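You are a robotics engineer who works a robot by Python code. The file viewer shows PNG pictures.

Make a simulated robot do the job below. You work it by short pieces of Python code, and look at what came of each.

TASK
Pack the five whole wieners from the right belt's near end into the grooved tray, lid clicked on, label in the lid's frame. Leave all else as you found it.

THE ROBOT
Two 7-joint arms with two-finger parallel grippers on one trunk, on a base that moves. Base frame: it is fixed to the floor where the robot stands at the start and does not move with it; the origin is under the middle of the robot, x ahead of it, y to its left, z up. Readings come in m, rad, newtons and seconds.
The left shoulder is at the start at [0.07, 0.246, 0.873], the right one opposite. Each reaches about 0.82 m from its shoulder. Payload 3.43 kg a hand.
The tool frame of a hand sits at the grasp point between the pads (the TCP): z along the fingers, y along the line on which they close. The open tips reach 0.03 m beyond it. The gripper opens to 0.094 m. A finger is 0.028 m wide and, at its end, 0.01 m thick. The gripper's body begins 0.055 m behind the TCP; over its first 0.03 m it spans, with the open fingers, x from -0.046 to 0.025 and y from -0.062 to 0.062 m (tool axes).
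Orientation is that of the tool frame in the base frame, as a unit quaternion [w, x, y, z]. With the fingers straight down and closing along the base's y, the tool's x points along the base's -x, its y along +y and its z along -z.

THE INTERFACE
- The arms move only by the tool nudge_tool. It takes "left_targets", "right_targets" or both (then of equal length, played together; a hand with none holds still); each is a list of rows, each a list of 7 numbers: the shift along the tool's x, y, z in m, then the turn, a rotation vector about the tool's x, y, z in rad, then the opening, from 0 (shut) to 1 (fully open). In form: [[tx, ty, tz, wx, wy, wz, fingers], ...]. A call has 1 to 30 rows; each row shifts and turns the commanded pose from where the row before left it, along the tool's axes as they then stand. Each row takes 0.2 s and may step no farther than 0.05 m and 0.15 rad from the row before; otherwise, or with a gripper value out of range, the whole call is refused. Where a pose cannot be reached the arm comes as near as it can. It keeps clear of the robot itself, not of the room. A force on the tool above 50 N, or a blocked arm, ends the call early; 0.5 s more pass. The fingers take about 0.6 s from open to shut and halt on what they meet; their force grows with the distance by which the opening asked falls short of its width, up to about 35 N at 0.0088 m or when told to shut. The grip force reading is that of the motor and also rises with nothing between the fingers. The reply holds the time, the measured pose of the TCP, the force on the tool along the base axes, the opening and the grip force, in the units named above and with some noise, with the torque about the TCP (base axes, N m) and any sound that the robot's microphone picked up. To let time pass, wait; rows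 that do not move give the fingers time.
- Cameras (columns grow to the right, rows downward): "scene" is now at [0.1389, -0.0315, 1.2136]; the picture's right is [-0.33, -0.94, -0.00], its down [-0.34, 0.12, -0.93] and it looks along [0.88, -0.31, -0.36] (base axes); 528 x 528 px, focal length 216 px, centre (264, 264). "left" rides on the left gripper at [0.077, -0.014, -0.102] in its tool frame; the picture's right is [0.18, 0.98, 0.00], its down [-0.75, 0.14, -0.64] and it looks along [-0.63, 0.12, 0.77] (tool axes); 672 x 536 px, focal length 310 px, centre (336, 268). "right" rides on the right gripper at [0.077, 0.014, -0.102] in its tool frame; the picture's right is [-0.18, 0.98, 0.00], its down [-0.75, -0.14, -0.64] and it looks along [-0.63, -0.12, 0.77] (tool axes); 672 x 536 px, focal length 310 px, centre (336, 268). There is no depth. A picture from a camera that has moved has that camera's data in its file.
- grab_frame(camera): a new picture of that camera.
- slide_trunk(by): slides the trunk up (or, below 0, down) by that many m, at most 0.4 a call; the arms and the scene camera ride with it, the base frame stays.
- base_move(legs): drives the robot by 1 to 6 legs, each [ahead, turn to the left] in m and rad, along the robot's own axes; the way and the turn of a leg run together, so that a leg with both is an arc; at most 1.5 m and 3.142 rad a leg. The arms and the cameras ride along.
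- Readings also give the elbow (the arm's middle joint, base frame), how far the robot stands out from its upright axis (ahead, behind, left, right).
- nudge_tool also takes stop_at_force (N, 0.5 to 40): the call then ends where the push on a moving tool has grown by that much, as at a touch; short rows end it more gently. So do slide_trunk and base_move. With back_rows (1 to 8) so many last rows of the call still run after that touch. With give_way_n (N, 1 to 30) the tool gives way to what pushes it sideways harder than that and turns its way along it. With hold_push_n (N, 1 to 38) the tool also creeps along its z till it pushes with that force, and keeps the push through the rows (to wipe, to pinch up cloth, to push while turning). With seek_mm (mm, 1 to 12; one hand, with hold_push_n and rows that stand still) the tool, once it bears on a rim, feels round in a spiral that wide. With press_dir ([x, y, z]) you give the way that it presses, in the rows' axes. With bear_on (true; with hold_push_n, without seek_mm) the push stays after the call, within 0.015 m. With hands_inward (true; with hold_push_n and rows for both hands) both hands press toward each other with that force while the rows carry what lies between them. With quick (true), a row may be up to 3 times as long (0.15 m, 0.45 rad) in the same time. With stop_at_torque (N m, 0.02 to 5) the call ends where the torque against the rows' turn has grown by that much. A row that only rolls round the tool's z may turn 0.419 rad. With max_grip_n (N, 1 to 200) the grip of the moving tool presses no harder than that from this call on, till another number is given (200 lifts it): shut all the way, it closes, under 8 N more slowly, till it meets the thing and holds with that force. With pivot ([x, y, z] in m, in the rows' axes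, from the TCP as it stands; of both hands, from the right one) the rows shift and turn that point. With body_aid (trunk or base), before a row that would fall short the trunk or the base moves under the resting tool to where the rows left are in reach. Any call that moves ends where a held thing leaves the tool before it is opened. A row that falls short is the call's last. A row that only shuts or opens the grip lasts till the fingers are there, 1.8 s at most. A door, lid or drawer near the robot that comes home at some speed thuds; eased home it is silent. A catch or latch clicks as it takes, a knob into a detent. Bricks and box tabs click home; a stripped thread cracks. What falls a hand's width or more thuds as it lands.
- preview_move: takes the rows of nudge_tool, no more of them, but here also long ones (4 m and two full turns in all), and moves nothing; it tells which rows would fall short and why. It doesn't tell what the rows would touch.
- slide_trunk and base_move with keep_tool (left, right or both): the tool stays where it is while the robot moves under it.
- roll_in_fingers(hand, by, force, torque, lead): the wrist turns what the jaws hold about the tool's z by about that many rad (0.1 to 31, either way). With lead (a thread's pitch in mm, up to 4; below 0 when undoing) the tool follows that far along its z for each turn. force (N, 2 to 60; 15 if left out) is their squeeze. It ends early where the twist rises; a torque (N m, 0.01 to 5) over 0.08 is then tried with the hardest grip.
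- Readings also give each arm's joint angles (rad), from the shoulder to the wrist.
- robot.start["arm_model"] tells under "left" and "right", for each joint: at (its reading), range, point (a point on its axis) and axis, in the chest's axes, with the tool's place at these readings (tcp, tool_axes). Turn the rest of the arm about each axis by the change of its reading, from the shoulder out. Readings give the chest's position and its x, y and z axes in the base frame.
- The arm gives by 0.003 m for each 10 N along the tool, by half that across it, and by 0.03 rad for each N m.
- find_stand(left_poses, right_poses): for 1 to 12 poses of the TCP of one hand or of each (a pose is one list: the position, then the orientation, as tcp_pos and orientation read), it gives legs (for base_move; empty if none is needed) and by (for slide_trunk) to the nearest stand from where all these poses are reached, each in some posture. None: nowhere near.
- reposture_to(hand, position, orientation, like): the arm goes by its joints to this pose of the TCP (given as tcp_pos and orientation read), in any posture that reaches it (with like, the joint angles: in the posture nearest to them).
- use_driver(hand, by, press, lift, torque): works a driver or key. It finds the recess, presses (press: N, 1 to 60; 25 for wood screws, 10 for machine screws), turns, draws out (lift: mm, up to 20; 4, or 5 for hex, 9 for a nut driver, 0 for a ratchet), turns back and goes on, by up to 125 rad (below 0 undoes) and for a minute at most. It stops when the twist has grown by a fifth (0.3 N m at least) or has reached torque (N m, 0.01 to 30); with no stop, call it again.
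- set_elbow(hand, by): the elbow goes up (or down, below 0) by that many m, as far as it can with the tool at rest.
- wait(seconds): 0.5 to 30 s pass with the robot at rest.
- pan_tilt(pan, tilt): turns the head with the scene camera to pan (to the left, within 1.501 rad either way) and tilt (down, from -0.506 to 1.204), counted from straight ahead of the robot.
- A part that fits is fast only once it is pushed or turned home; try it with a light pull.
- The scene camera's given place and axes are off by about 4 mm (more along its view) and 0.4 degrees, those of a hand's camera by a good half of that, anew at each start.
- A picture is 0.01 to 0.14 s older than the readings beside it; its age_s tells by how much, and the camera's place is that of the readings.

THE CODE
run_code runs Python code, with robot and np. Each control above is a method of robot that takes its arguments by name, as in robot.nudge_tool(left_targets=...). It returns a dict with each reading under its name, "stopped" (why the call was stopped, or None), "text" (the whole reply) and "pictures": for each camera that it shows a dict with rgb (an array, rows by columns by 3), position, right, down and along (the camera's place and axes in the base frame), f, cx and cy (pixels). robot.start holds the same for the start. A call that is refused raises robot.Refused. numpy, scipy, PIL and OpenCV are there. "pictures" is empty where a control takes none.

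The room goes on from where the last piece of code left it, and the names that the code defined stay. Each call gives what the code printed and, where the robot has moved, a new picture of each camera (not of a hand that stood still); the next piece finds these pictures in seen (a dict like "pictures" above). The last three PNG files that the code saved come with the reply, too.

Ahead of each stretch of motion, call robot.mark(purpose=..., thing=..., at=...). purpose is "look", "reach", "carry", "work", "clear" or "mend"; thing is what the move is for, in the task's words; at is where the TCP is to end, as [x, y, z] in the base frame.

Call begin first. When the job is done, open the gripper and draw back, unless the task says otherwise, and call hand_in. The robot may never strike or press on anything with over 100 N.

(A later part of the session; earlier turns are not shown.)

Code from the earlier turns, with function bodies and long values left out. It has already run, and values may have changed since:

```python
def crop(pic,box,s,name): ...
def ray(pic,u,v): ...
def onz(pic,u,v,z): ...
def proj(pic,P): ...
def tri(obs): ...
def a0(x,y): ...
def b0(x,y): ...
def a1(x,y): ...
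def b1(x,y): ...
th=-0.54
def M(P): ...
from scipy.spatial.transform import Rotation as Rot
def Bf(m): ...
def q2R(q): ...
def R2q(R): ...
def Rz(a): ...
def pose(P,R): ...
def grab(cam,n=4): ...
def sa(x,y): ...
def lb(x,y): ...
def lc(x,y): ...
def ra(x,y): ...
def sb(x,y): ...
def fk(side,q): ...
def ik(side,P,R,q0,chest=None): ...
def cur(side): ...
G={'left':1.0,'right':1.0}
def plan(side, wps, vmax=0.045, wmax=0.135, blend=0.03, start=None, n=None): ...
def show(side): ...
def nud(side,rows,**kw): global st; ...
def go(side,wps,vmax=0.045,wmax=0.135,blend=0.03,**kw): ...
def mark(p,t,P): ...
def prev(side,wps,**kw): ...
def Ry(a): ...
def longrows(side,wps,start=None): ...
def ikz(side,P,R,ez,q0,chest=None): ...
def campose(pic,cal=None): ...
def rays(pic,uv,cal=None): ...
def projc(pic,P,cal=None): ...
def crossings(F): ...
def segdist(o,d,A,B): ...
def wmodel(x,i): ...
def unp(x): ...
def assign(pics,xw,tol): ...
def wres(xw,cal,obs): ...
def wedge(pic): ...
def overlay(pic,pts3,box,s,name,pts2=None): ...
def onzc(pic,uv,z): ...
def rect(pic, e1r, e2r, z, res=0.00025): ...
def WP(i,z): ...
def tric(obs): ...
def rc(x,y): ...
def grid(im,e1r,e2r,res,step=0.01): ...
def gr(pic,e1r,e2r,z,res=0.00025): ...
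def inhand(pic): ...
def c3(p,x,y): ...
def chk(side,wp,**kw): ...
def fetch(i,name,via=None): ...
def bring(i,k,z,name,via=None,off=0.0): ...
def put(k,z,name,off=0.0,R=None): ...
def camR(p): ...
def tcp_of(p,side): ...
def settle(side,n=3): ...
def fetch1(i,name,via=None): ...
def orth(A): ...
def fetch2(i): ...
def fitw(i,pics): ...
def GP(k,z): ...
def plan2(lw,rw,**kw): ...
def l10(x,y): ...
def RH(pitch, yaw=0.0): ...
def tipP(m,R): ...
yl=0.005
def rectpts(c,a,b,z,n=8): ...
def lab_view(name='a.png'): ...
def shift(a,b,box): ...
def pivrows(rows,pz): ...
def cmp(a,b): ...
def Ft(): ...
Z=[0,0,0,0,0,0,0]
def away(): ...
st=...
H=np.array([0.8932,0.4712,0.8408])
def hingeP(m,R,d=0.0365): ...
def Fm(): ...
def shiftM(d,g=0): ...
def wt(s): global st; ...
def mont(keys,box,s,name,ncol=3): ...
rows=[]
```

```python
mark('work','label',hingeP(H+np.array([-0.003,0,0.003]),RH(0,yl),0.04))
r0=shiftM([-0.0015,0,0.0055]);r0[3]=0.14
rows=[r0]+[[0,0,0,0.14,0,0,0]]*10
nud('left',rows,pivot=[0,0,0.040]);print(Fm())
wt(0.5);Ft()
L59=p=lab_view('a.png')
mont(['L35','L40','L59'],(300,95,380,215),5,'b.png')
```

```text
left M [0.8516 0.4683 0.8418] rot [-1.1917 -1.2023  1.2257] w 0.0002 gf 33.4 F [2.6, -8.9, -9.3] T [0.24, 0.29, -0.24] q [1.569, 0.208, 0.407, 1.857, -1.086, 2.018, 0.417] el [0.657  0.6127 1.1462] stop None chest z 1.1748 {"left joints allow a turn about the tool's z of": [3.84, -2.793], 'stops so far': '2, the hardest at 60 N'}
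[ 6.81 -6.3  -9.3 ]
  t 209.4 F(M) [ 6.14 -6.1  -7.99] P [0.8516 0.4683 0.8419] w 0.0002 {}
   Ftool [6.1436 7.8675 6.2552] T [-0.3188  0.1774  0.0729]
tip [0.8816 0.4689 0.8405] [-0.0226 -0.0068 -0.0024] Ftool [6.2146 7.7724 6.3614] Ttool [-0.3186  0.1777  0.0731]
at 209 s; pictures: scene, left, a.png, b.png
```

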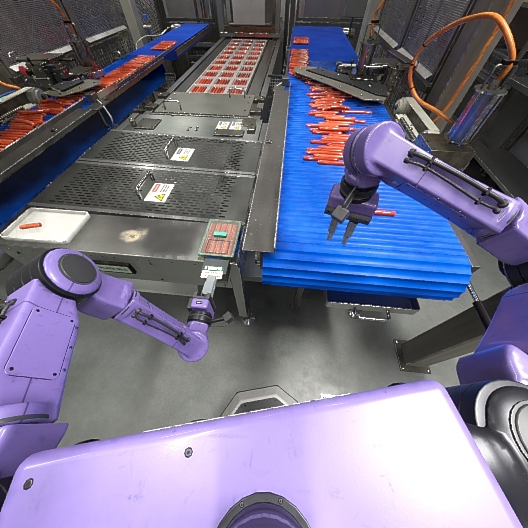

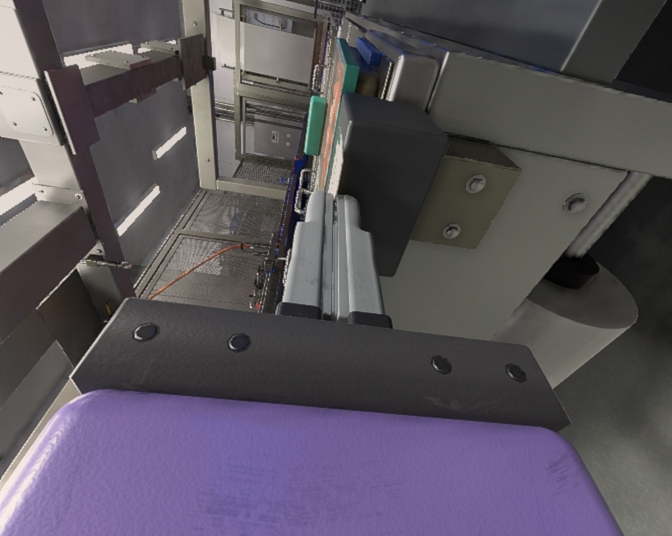

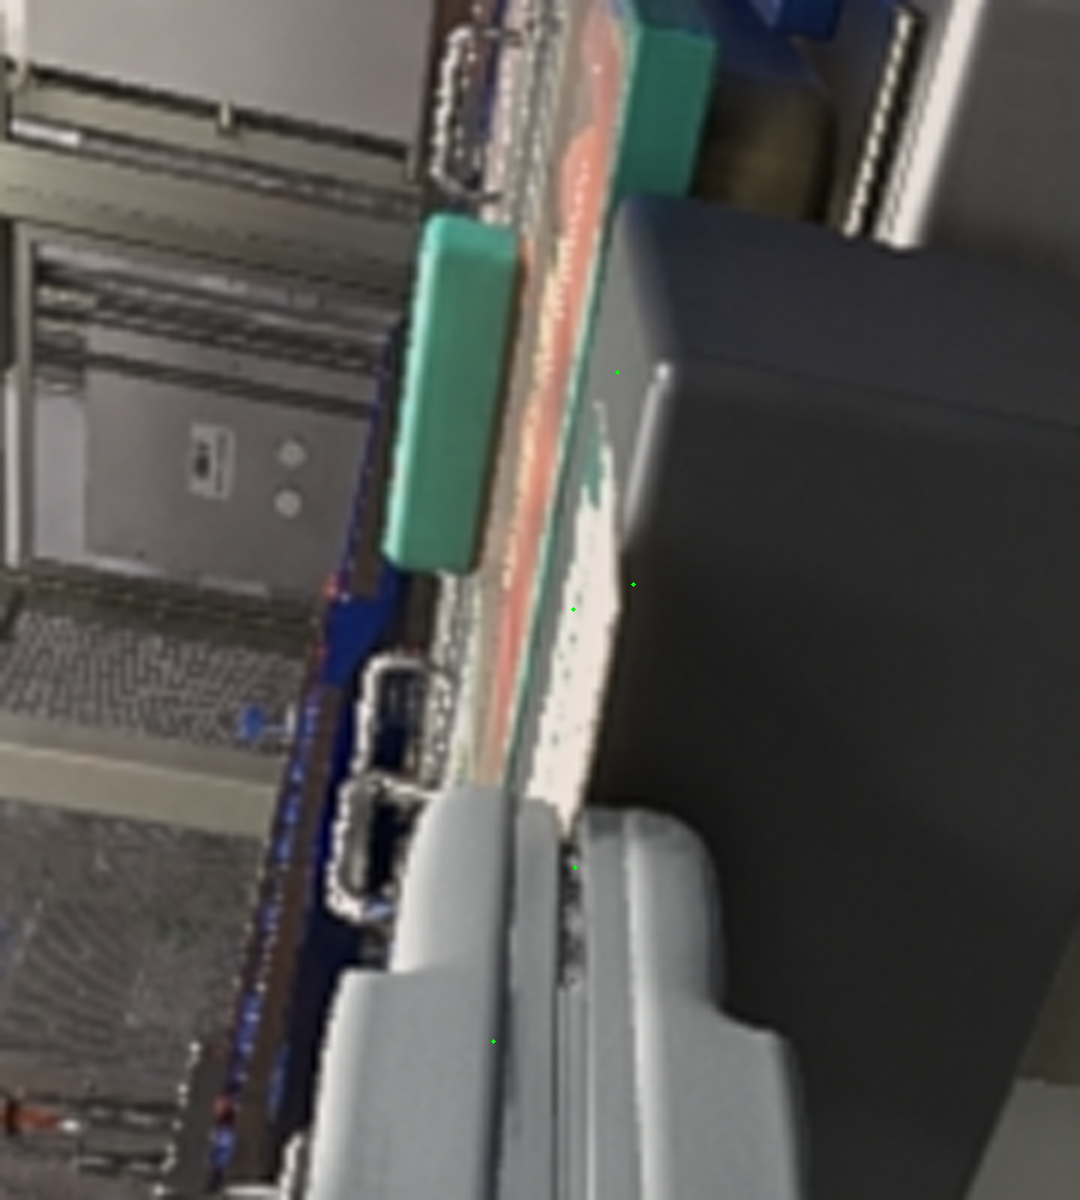

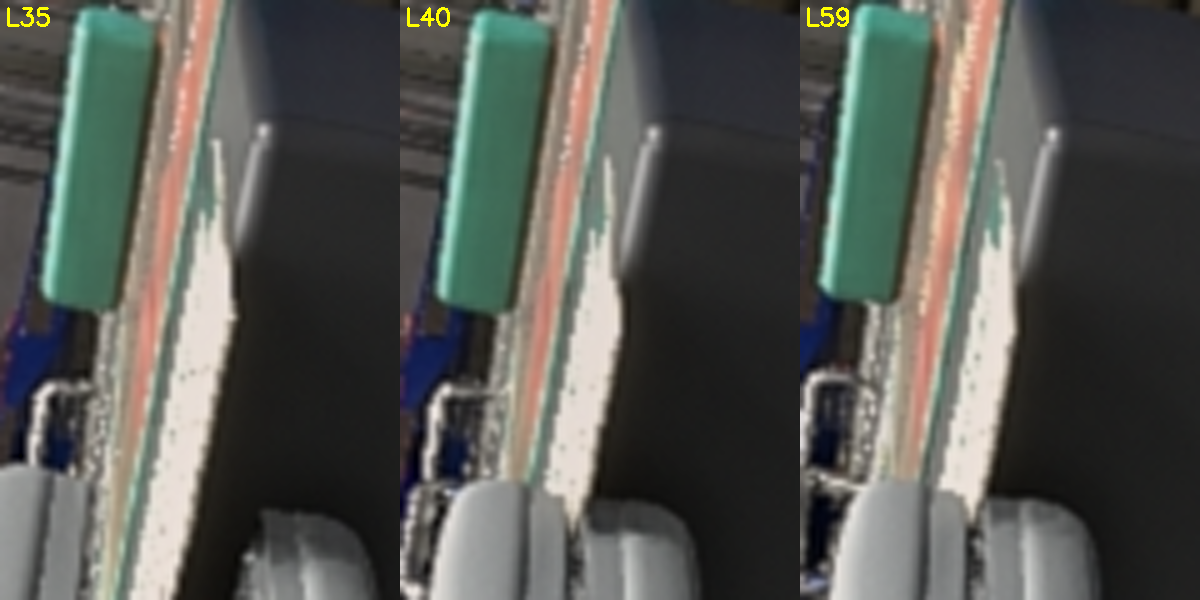

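```python
R=RH(0,0.02)
mark('mend','label',tipP([0.896,0.4715,0.8407],R))
nud('left',[shiftM([0.002,-0.001,-0.0035],0.12),shiftM([0.003,0.0005,0],0.12),shiftM([0.004,0,0],0.12)]);print(Fm())
L60=p=lab_view('a.png')
```

```text
left M [0.8572 0.4694 0.8383] rot [-1.194  -1.2179  1.2258] w 0.011 gf 0.1 F [-0.8, -0.2, 0.3] T [0.0, 0.04, 0.02] q [1.553, 0.201, 0.412, 1.817, -1.072, 2.002, 0.429] el [0.6624 0.612  1.142 ] stop None chest z 1.1761 {"left joints allow a turn about the tool's z of": [3.84, -2.793], 'stops so far': '2, the hardest at 60 N'}
[-0.58 -0.58  0.3 ]
tip [0.8879 0.4699 0.8392] [-0.0072 -0.0135  0.0003] Ftool [ 0.5719 -0.2959 -0.5962] Ttool [-0.0347 -0.0198 -0.0201]
at 211 s; pictures: scene, left, a.png
```

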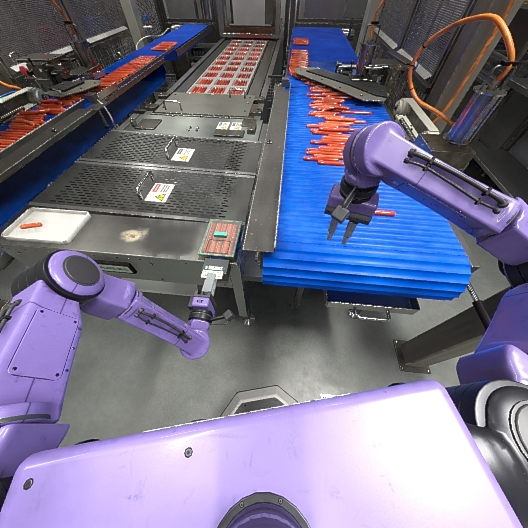

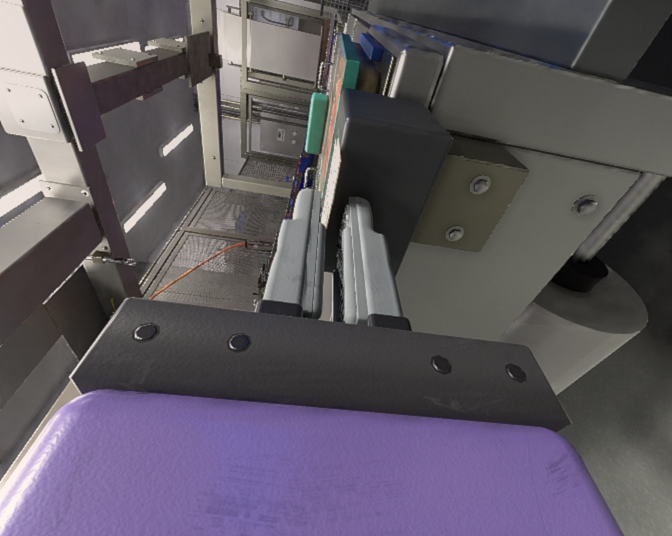

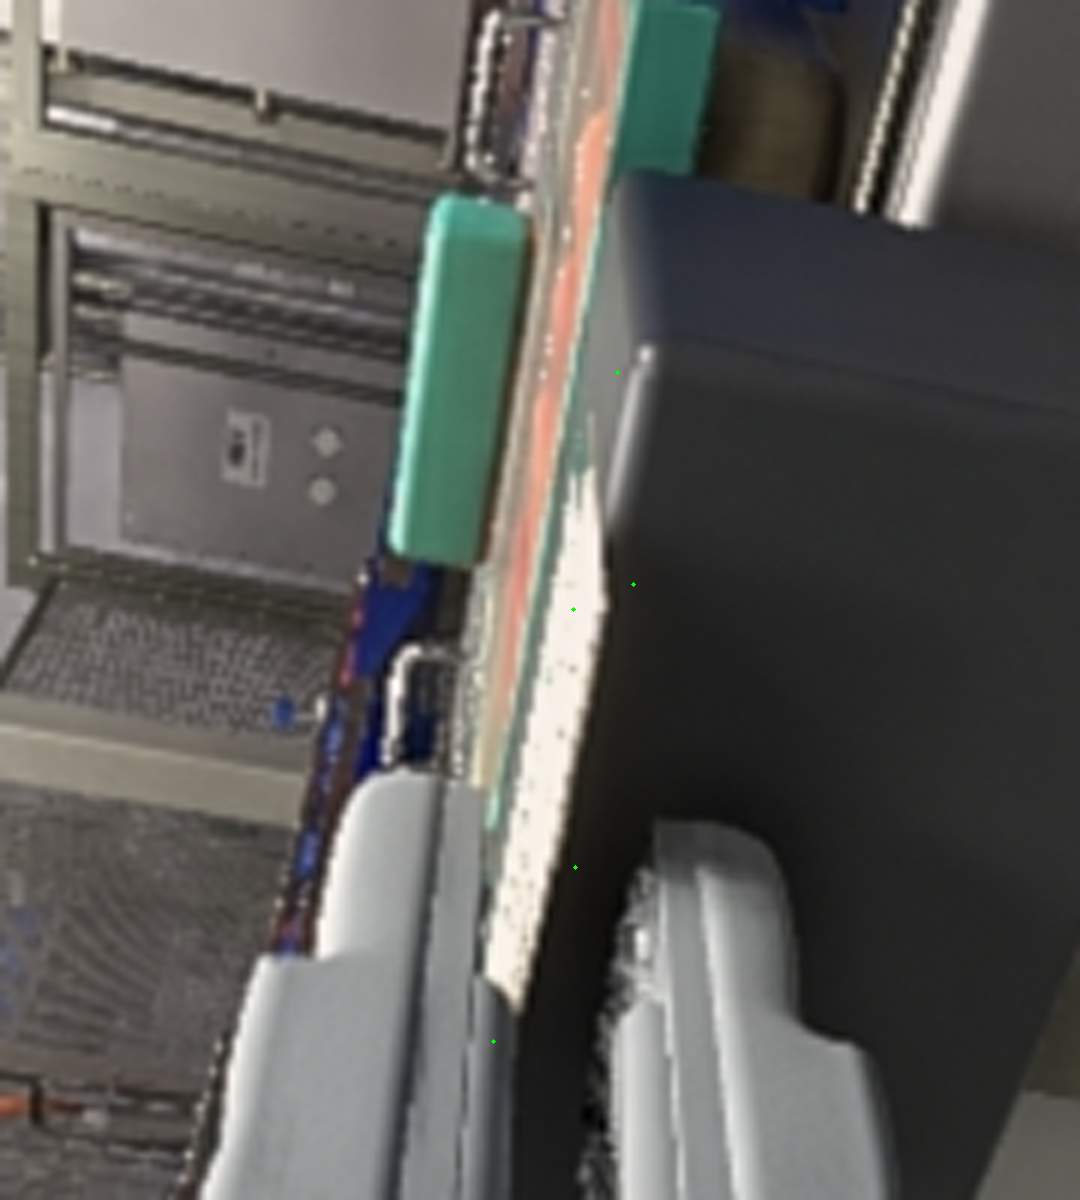

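```python
nud('left',[shiftM([0.005,0.001,0.001],0.12),shiftM([0.0035,0.0005,0.0005],0.12),[0,0,0,0,0,0,0.12],Z]);print(Fm())
P,R=cur('left');print('tip',M(P+R[:,2]*.03))
mark('work','label',P+np.array([0,0,0.008]))
rows=[shiftM([-0.001,0,-0.006]),shiftM([-0.001,0,-0.006]),Z,Z,shiftM([0,0,0.010]),shiftM([0,0,0.009])]
nud('left',rows);print(Fm())
L61=p=lab_view('a.png')
```

```text
left M [0.8658 0.47   0.8389] rot [-1.1985 -1.222   1.2273] w 0.0004 gf 35.4 F [-2.1, 1.1, 3.6] T [-0.04, -0.09, -0.09] q [1.555, 0.201, 0.421, 1.794, -1.052, 1.97, 0.449] el [0.6621 0.6113 1.1435] stop None chest z 1.1749 {'left_mean force': [-0.58, 0.16, 1.09], 'right_mean force': [0.08, 0.1, -0.36], "left joints allow a turn about the tool's z of": [3.84, -2.793], 'stops so far': '2, the hardest at 60 N'}
[-0.58 -0.16  1.09]
tip [0.8958 0.4707 0.8388]
left M [0.8658 0.47   0.8393] rot [-1.1888 -1.2101  1.2305] w 0.0004 gf 34.8 F [4.3, -3.5, -17.3] T [0.12, 0.39, -0.05] q [1.573, 0.204, 0.421, 1.82, -1.044, 1.969, 0.443] el [0.6616 0.6109 1.149 ] stop None chest z 1.1734 {"left joints allow a turn about the tool's z of": [3.84, -2.793], 'stops so far': '2, the hardest at 60 N'}
[  5.49  -0.79 -17.3 ]
tip [0.897  0.4716 0.8407] [-0.0168 -0.0155 -0.002 ] Ftool [ 0.8708 17.2073  5.7604] Ttool [-0.3982  0.0507 -0.0886]
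at 214 s; pictures: scene, left, a.png
```

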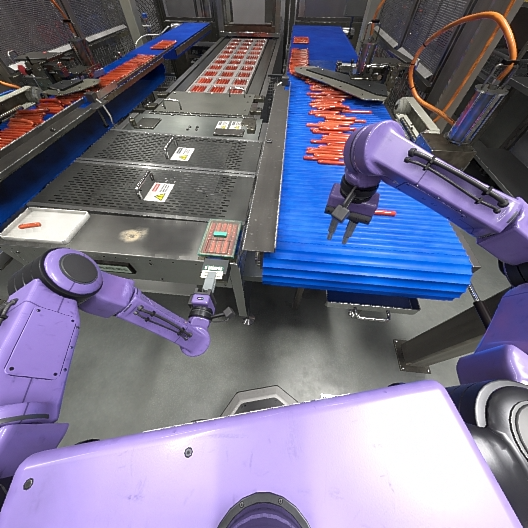

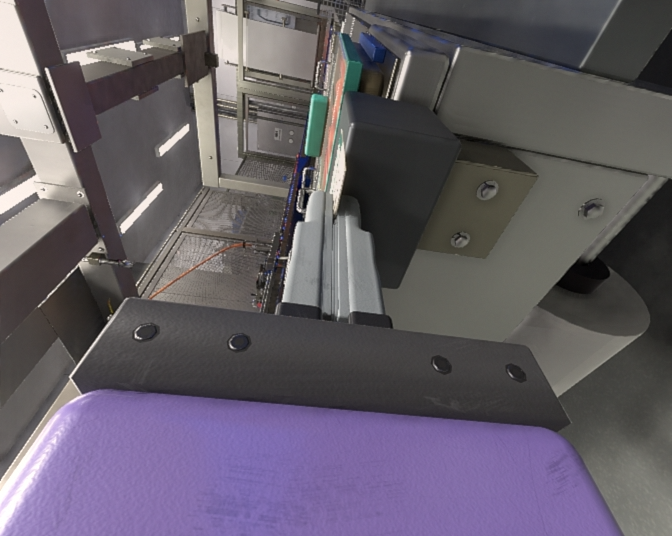

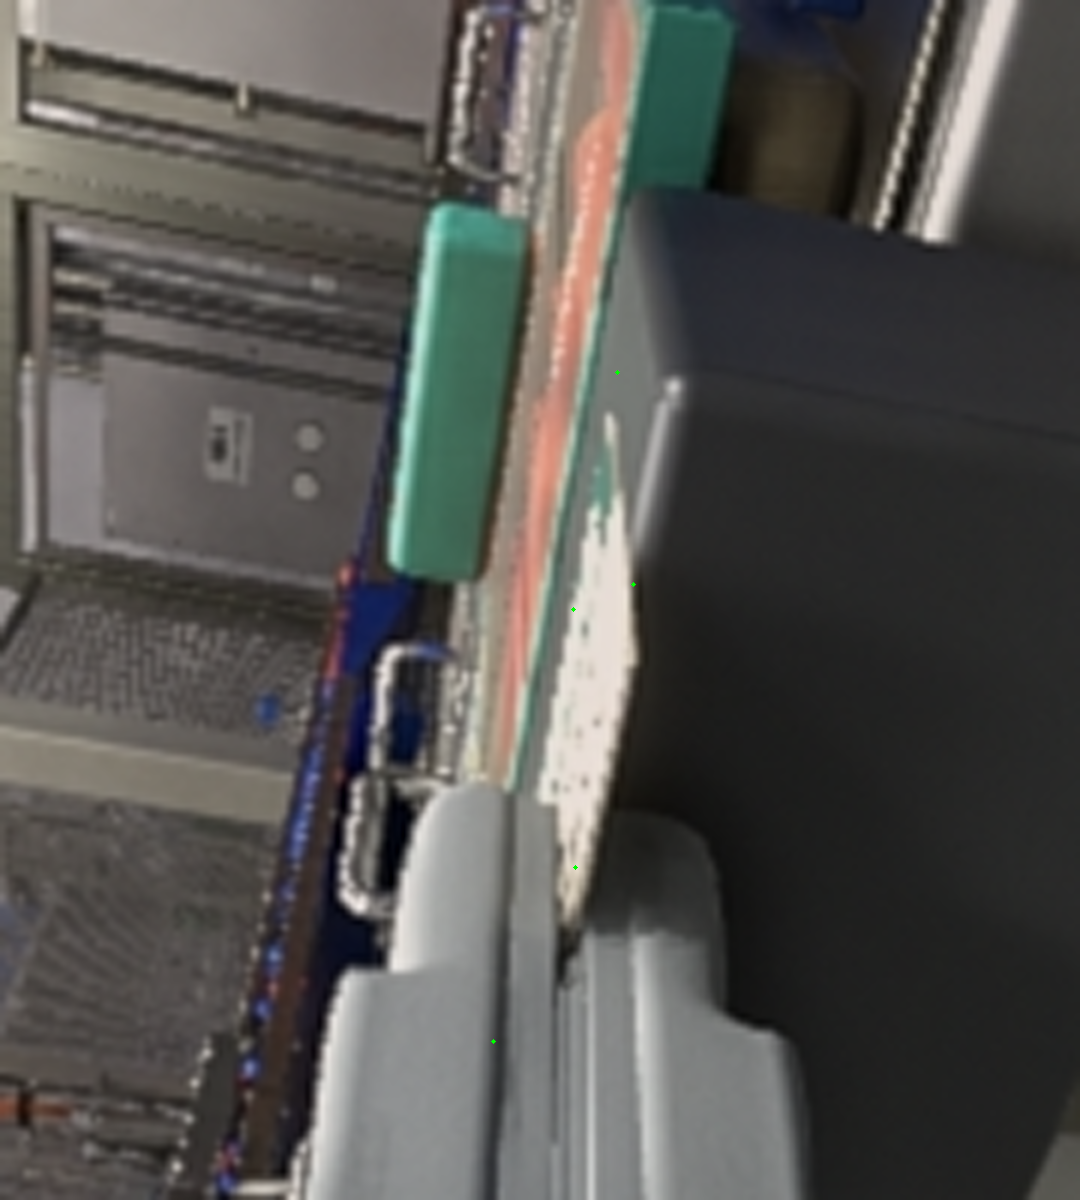

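```python
Pr,Rr=cur('right');print(M(Pr),Rot.from_matrix(Ry(0).T@Rr).as_rotvec(),G)
Rt=Ry(-0.1)
wps=[(Bf([0.91,0.44,1.06]),Rt,0.1),(Bf([0.921,0.472,0.98]),Rt,0),(Bf([0.921,0.472,0.895]),Rt,0)]
rows=chk('right',wps)
```

```text
[0.9048 0.1132 1.078 ] [0.0041 0.0072 0.2979] {'left': 0, 'right': 0.27}
at 214 s; pictures: scene
```

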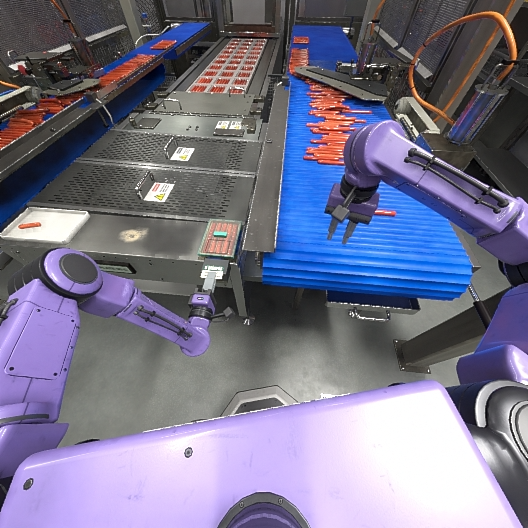

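```python
mark('mend','label',Bf([0.921,0.472,0.871]))
nud('right',rows);print(Fm())
R19=settle('right');print(M(R19['tcp'][0]))
crop(R19,(220,80,460,300),5,'a.png')
```

```text
right M [0.9193 0.4705 0.8977] rot [-0.0009 -0.0044 -0.0946] w 0.0 gf 9.5 F [0.5, 0.0, 0.7] T [-0.01, -0.01, 0.01] q [1.333, -0.22, 1.719, 0.7, -1.297, -1.838, 1.847] el [0.7589 0.1756 1.1141] stop None chest z 1.176 {"right joints allow a turn about the tool's z of": [1.222, -4.887], 'stops so far': '2, the hardest at 60 N'}
[  5.45  -1.51 -18.  ]
[0.9201 0.4716 0.8971]
at 218 s; pictures: scene, right, a.png
```

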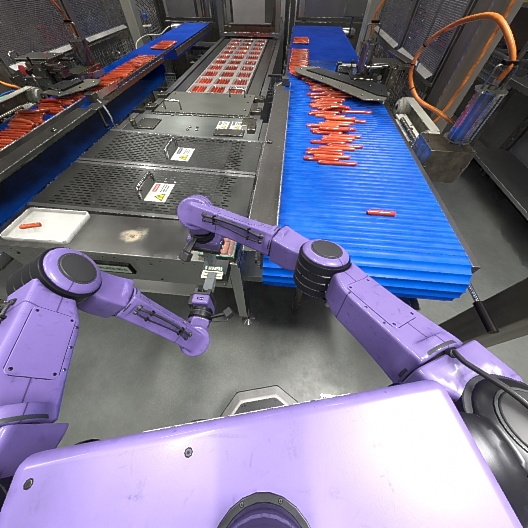

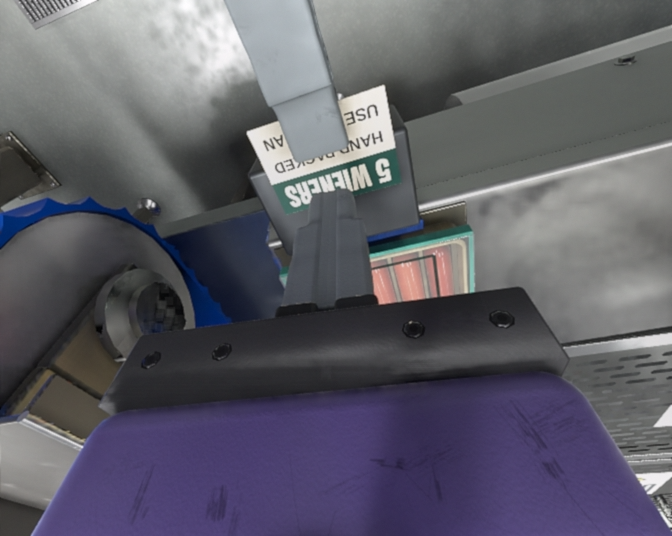

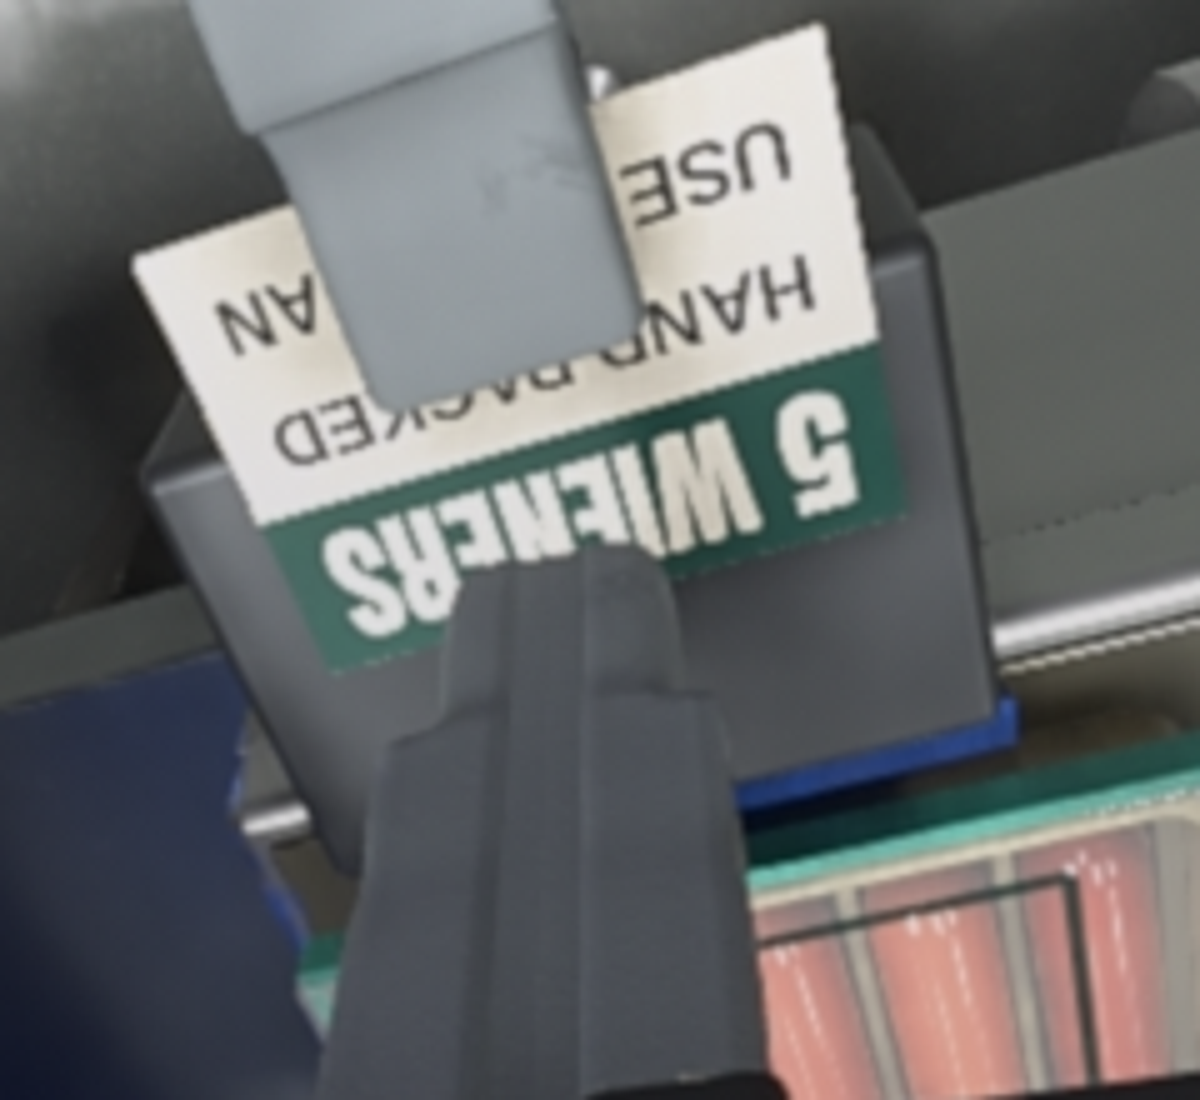

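```python
nud('right',[[0,0,0.005,0,0,0,0]]*3+[[0,0,0.002,0,0,0,0]]*8,stop_at_force=4);print(Fm())
wt(0.5);print(st.get('right_mean force'),st['right_wrist_force'],M(st['right_tcp_pos']))
R20=settle('right');print(M(R20['tcp'][0]))
crop(R20,(220,80,460,300),5,'b.png')
L62=lab_view('a.png')
```

```text
right M [0.9182 0.4722 0.8699] rot [-0.0009 -0.0044 -0.0946] w 0.0 gf 9.5 F [0.5, -0.2, 0.1] T [-0.02, 0.0, 0.0] q [1.302, -0.246, 1.677, 0.639, -1.325, -1.761, 1.787] el [0.7523 0.1809 1.1057] stop stopped in row 11 (right hand): the force on the tool changed by as much as was asked; the commanded pose now lies on the row's line, as far along as the tool got chest z 1.1756 {"right joints allow a turn about the tool's z of": [1.222, -4.712], 'stops so far': '2, the hardest at 60 N', 'stopped in row 11 (right hand)': "the force on the tool changed by as much as was asked; the commanded pose now lies on the row's line, as far along as the tool got"}
[ 5.04 -0.24 -4.7 ]
  t 221.1 F(M) [ 4.3   0.1  -4.19] P [0.8646 0.4717 0.8417] w 0.0004 {}
[0.25, -0.06, 0.06] [0.2, -0.7, -0.1] [0.918  0.4723 0.8702]
[0.9166 0.4723 0.8706]
tip [0.8953 0.4716 0.8406] [-0.0311 -0.0106 -0.0017] Ftool [0.0346 4.9817 3.8784] Ttool [-0.0571  0.1205 -0.0176]
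at 221 s; pictures: scene, right, b.png, a.png
```

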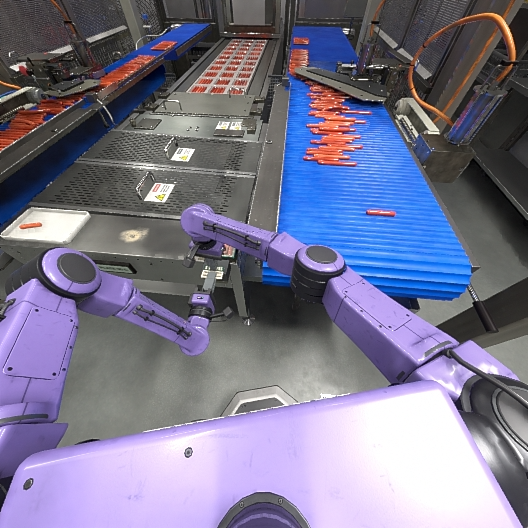

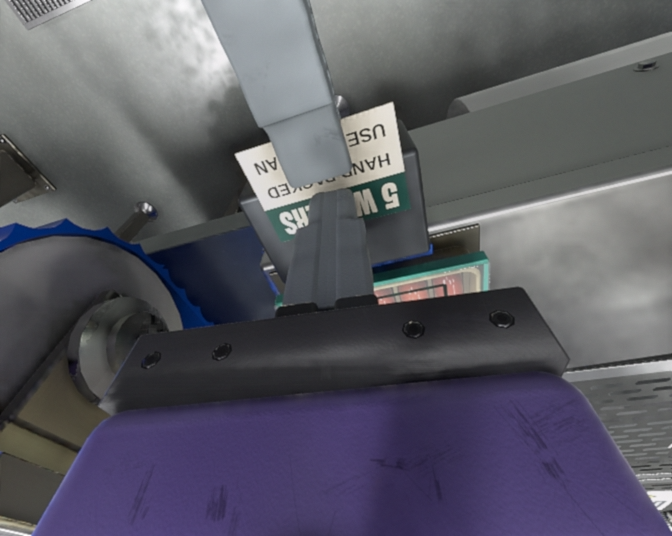

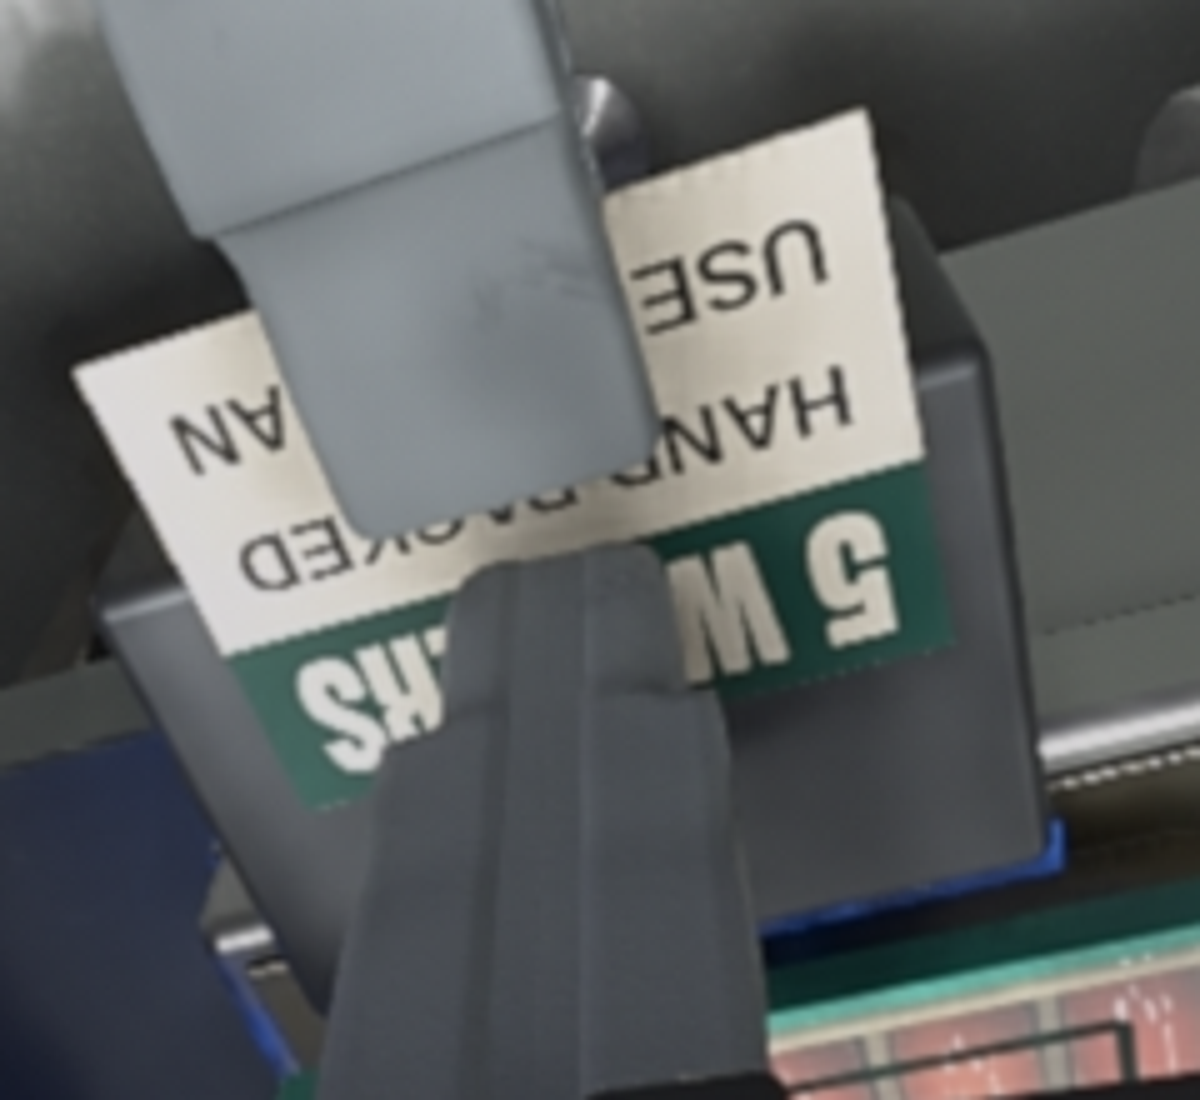

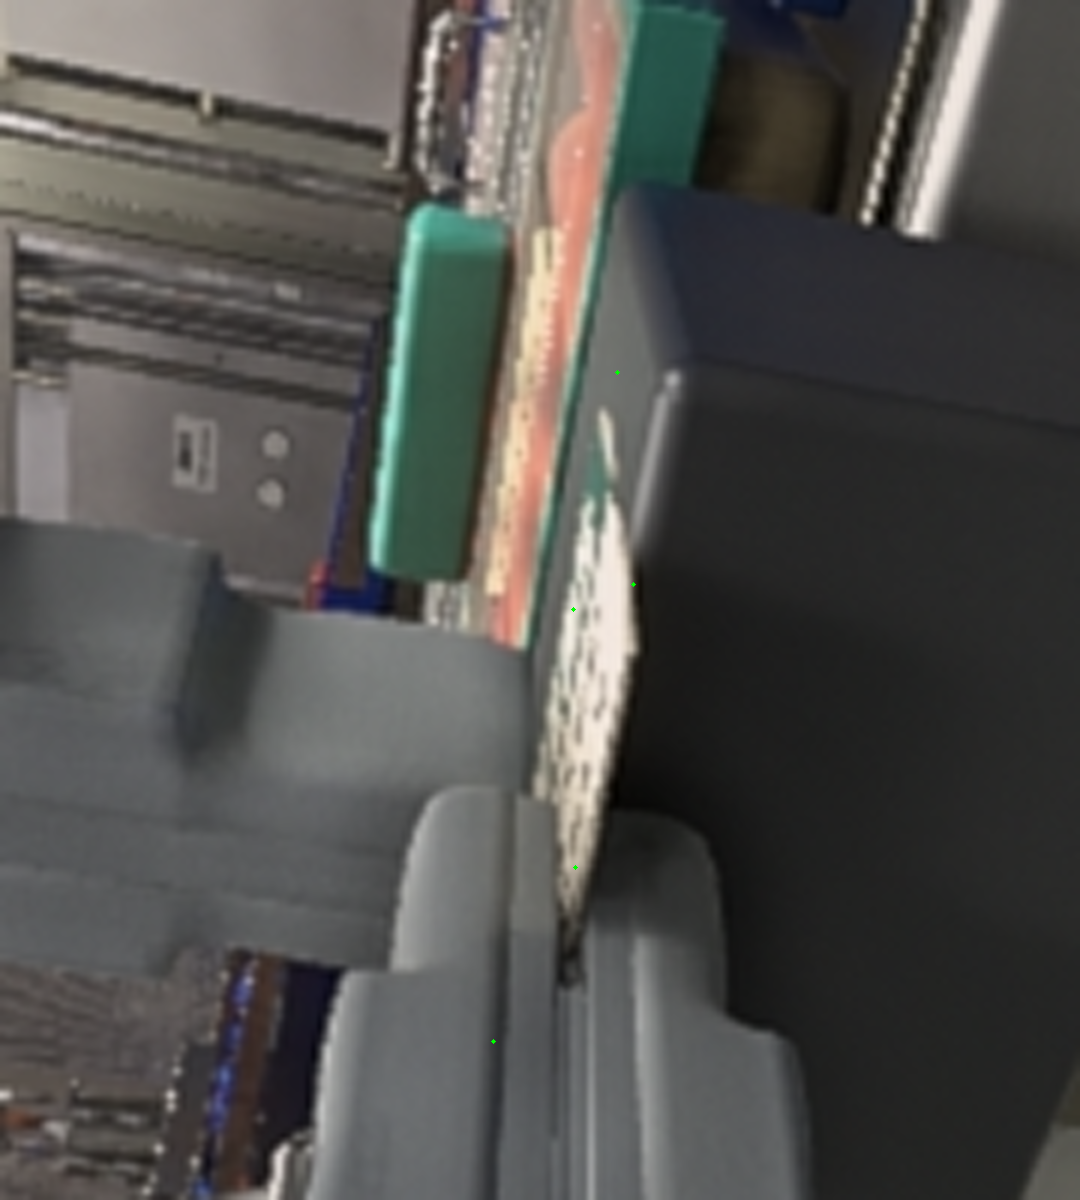

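```python
def shiftS(side,d,g=0):
    R=cur(side)[1];v=R.T@(Rz(th)@np.array(d,float));return [float(v[0]),float(v[1]),float(v[2]),0,0,0,g]
def both(l,r,**kw):
    global st
    st=robot.nudge_tool(left_targets=l,right_targets=r,**kw);G['left']=l[-1][6];G['right']=r[-1][6];show('left');show('right');return st
mark('work','label',cur('right')[0]+np.array([0,0,0.02]))
both([shiftM([-0.001,0,0.002]),shiftM([-0.001,0,0.002]),Z],[shiftS('right',[0,0,-0.002]),shiftS('right',[-0.002,0,0]),shiftS('right',[-0.001,0,0])]);print(Fm())
nud('right',[shiftS('right',[0.001,0,0.005]),shiftS('right',[0.003,0,0.015])]);print(Fm())
L63=lab_view('a.png')
```

```text
left M [0.8646 0.4716 0.842 ] rot [-1.171  -1.1892  1.2384] w 0.0004 gf 35.4 F [7.8, -4.8, -13.1] T [0.12, 0.26, -0.06] q [1.583, 0.213, 0.419, 1.834, -1.023, 1.934, 0.459] el [0.6579 0.618  1.1534] stop None chest z 1.1751 {"left joints allow a turn about the tool's z of": [3.84, -2.793], "right joints allow a turn about the tool's z of": [1.222, -4.712], 'stops so far': '2, the hardest at 60 N'}
right M [0.9156 0.4706 0.8711] rot [ 0.0011 -0.0039 -0.0946] w 0.0 gf 9.0 F [2.3, 0.2, 4.8] T [0.06, -0.01, 0.01] q [1.302, -0.234, 1.674, 0.665, -1.321, -1.763, 1.803] el [0.7557 0.1798 1.1052] stop None chest z 1.1751 {"left joints allow a turn about the tool's z of": [3.84, -2.793], "right joints allow a turn about the tool's z of": [1.222, -4.712], 'stops so far': '2, the hardest at 60 N'}
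[  9.16  -0.11 -13.1 ]
right M [0.9193 0.4698 0.8885] rot [-0.0009 -0.0044 -0.0984] w 0.0 gf 9.6 F [0.2, 0.5, 0.7] T [0.01, -0.03, 0.02] q [1.335, -0.222, 1.677, 0.688, -1.281, -1.799, 1.827] el [0.7577 0.1758 1.1156] stop None chest z 1.1751 {"right joints allow a turn about the tool's z of": [1.222, -4.712], 'stops so far': '2, the hardest at 60 N'}
[  9.38  -1.26 -12.8 ]
tip [0.8957 0.4711 0.8403] [-0.0403 -0.0091 -0.0016] Ftool [ 1.3702 12.4144  9.8699] Ttool [-0.3248  0.091  -0.0345]
at 223 s; pictures: scene, right, a.png
```

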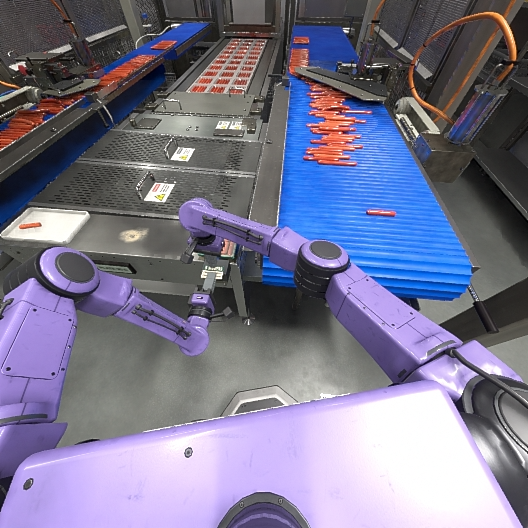

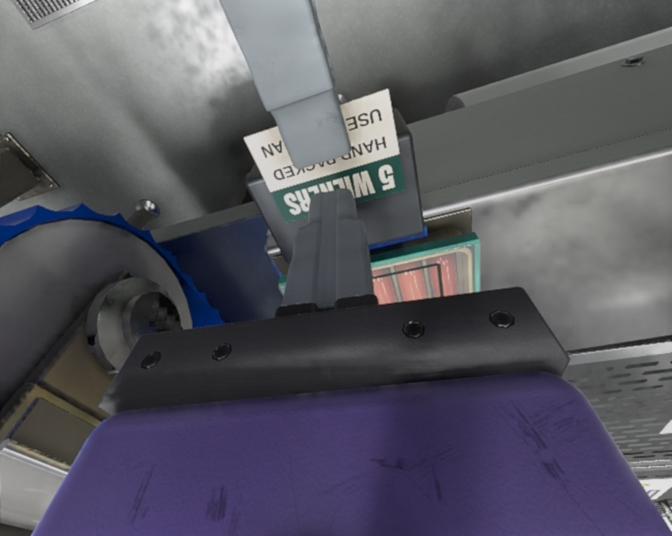

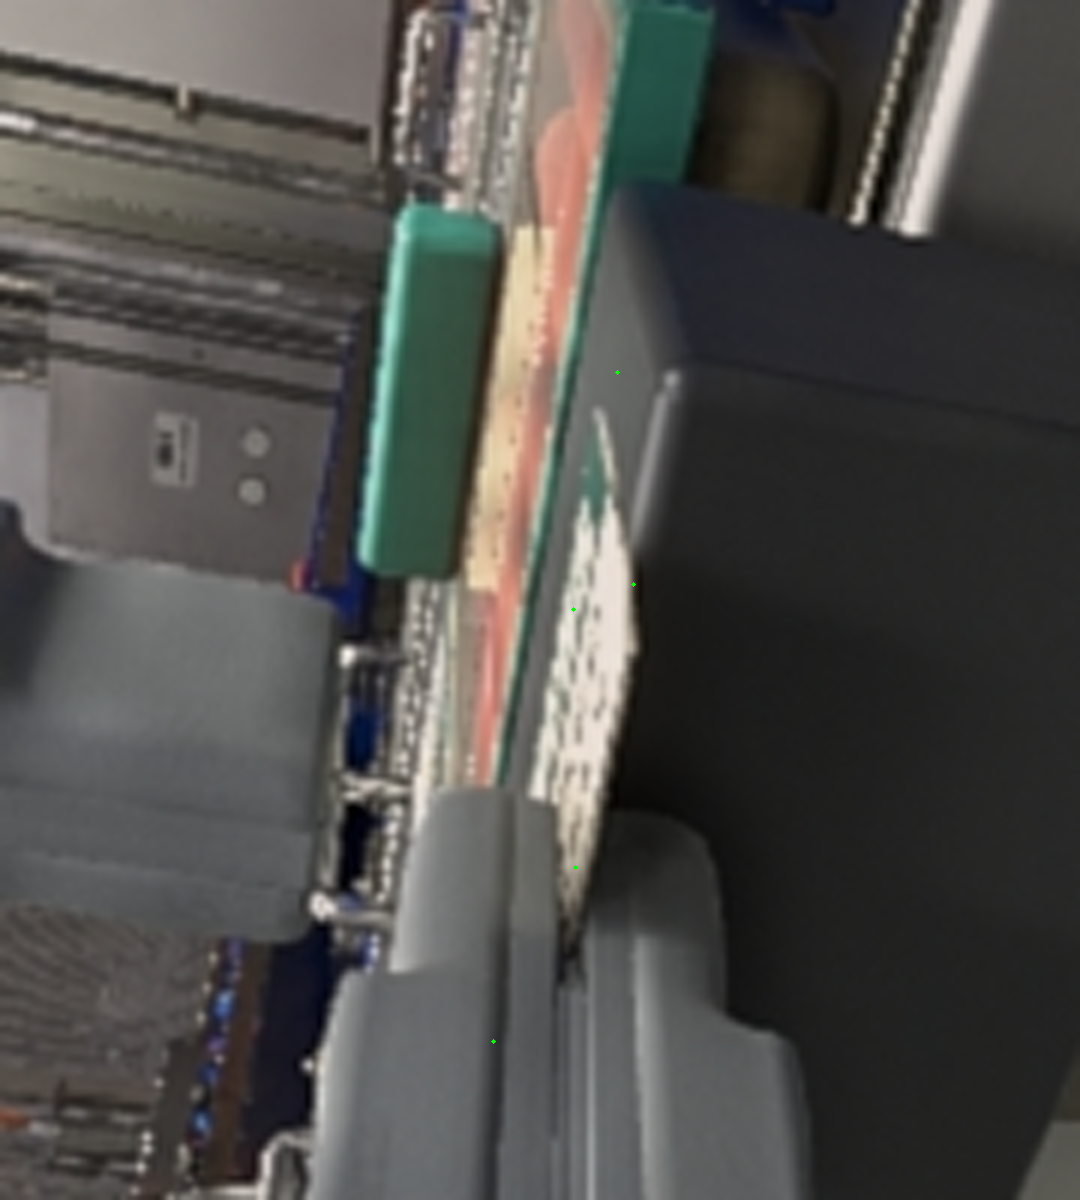

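```python
Rt=Ry(0.025)
wps=[(Bf([0.905,0.472,0.905]),Rt,0.6),(Bf([0.882,0.472,0.897]),Rt,0.92),(Bf([0.882,0.472,0.882]),Rt,0.92)]
rows=chk('right',wps,vmax=0.012,blend=0.005)
mark('reach','label',Bf([0.883,0.472,0.861]))
nud('right',rows);print(Fm())
R21=settle('right');print(M(R21['tcp'][0]))
P,R=R21['tcp']
overlay(R21,[P+R@np.array([x,y,M(P)[2]-0.8408]) for x in (-0.014,0.014) for y in (-0.043,-0.035,0.035,0.043)],(170,60,500,300),4,'a.png')
```

```text
right M [0.8811 0.4731 0.8824] rot [-0.0005  0.0019  0.0282] w 0.087 gf 0.0 F [-0.1, 0.1, 0.1] T [-0.01, 0.01, 0.01] q [1.306, -0.154, 1.656, 0.901, -1.283, -1.819, 1.855] el [0.7686 0.1575 1.1048] stop None chest z 1.1752 {"right joints allow a turn about the tool's z of": [1.222, -4.887], 'stops so far': '2, the hardest at 60 N'}
[  9.35  -0.23 -13.  ]
[0.8834 0.4735 0.8827]
at 224 s; pictures: scene, right, a.png
```

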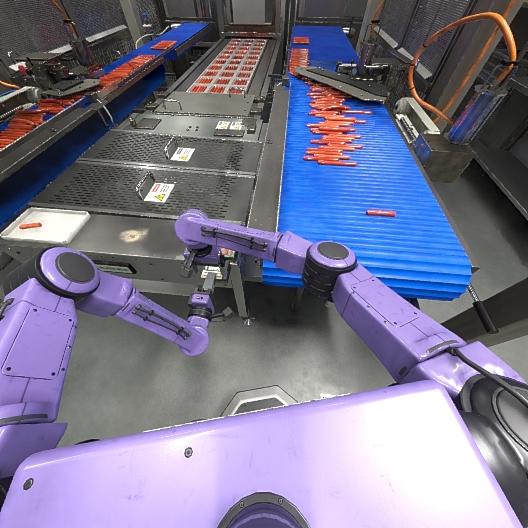

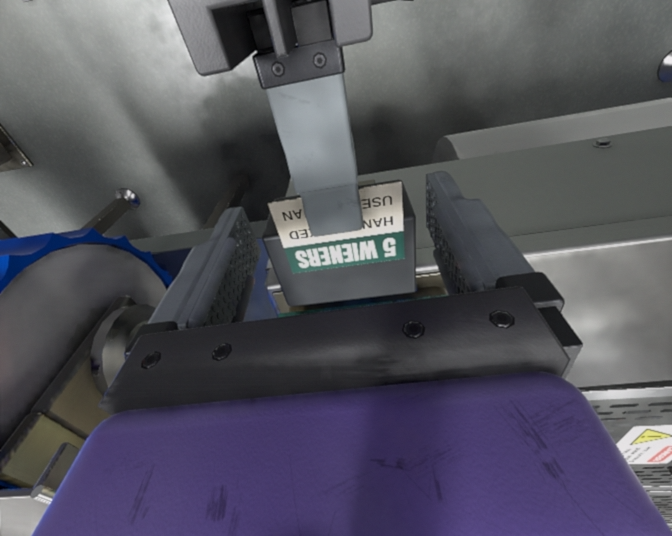

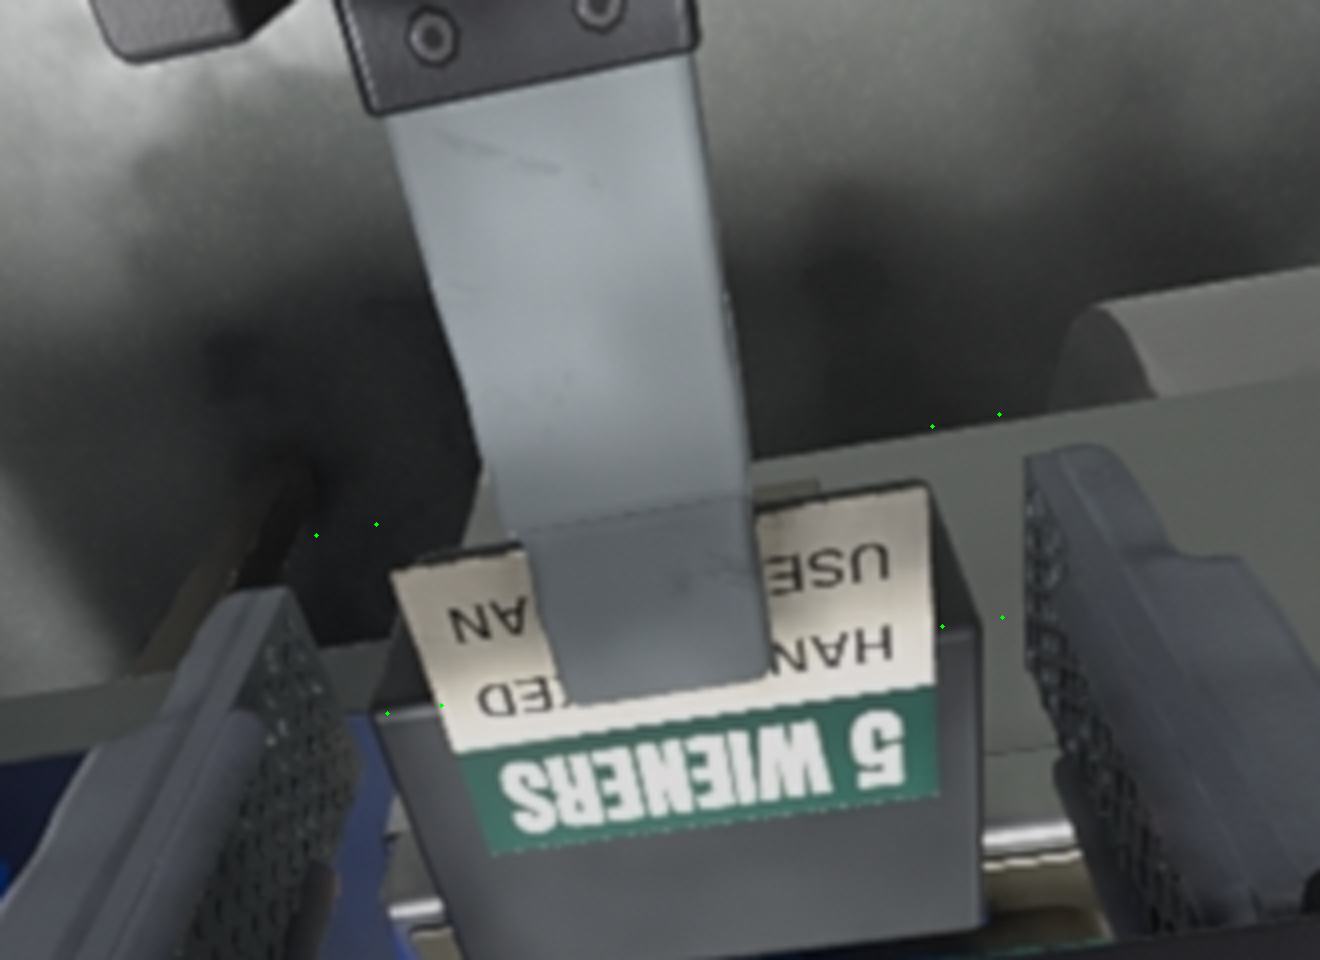

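```python
nud('right',[shiftS('right',[-0.0015,-0.001,-0.007],0.92),shiftS('right',[0,0,-0.008],0.92),shiftS('right',[0,0,-0.007],0.88)]);print(Fm())
assert np.linalg.norm(st['right_wrist_force'])<3
nud('right',[Z],max_grip_n=200);print(Fm())
mark('work','label',cur('right')[0]+np.array([0,0,0.02]))
if st['right_gripper_width']>0.06:
    nud('right',[shiftS('right',[0,0,0.002]),shiftS('right',[0,0,0.002])]);print(Fm())
R22=settle('right');print(M(R22['tcp'][0]))
crop(R22,(170,60,500,300),4,'b.png')
L64=lab_view('a.png')
```

```text
right M [0.8798 0.4712 0.8599] rot [0.     0.     0.0263] w 0.084 gf 0.1 F [-0.6, 0.0, 0.6] T [-0.03, 0.0, 0.0] q [1.278, -0.162, 1.621, 0.874, -1.314, -1.759, 1.824] el [0.7626 0.1604 1.0978] stop None chest z 1.1752 {"right joints allow a turn about the tool's z of": [1.222, -4.712], 'stops so far': '2, the hardest at 60 N'}
[  6.71  -0.29 -11.9 ]
right M [0.8798 0.4712 0.8602] rot [-0.0019 -0.0005  0.0243] w 0.0697 gf 35.4 F [-1.2, -1.1, -0.2] T [0.06, 0.07, -0.06] q [1.279, -0.162, 1.62, 0.874, -1.312, -1.759, 1.824] el [0.7626 0.1604 1.0978] stop None chest z 1.1751 {'left_mean force': [6.83, -4.89, -12.65], 'right_mean force': [-0.25, -0.27, -0.07], "right joints allow a turn about the tool's z of": [1.222, -4.712], 'stops so far': '2, the hardest at 60 N'}
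[  8.37  -0.68 -12.65]
right M [0.8796 0.4719 0.8656] rot [0.0009 0.0044 0.0263] w 0.0684 gf 30.6 F [-4.7, -1.6, 4.3] T [0.09, 0.02, -0.06] q [1.269, -0.162, 1.658, 0.878, -1.326, -1.789, 1.833] el [0.7628 0.1561 1.0926] stop None chest z 1.1753 {"right joints allow a turn about the tool's z of": [1.222, -4.712], 'stops so far': '2, the hardest at 60 N'}
[  9.33   1.16 -14.4 ]
[0.8819 0.4731 0.8655]
tip [0.8946 0.4717 0.8417] [-0.0433 -0.0099 -0.0036] Ftool [-1.0704 13.9783  9.9609] Ttool [-0.3537  0.0986 -0.2238]
at 227 s; pictures: scene, right, b.png, a.png
```

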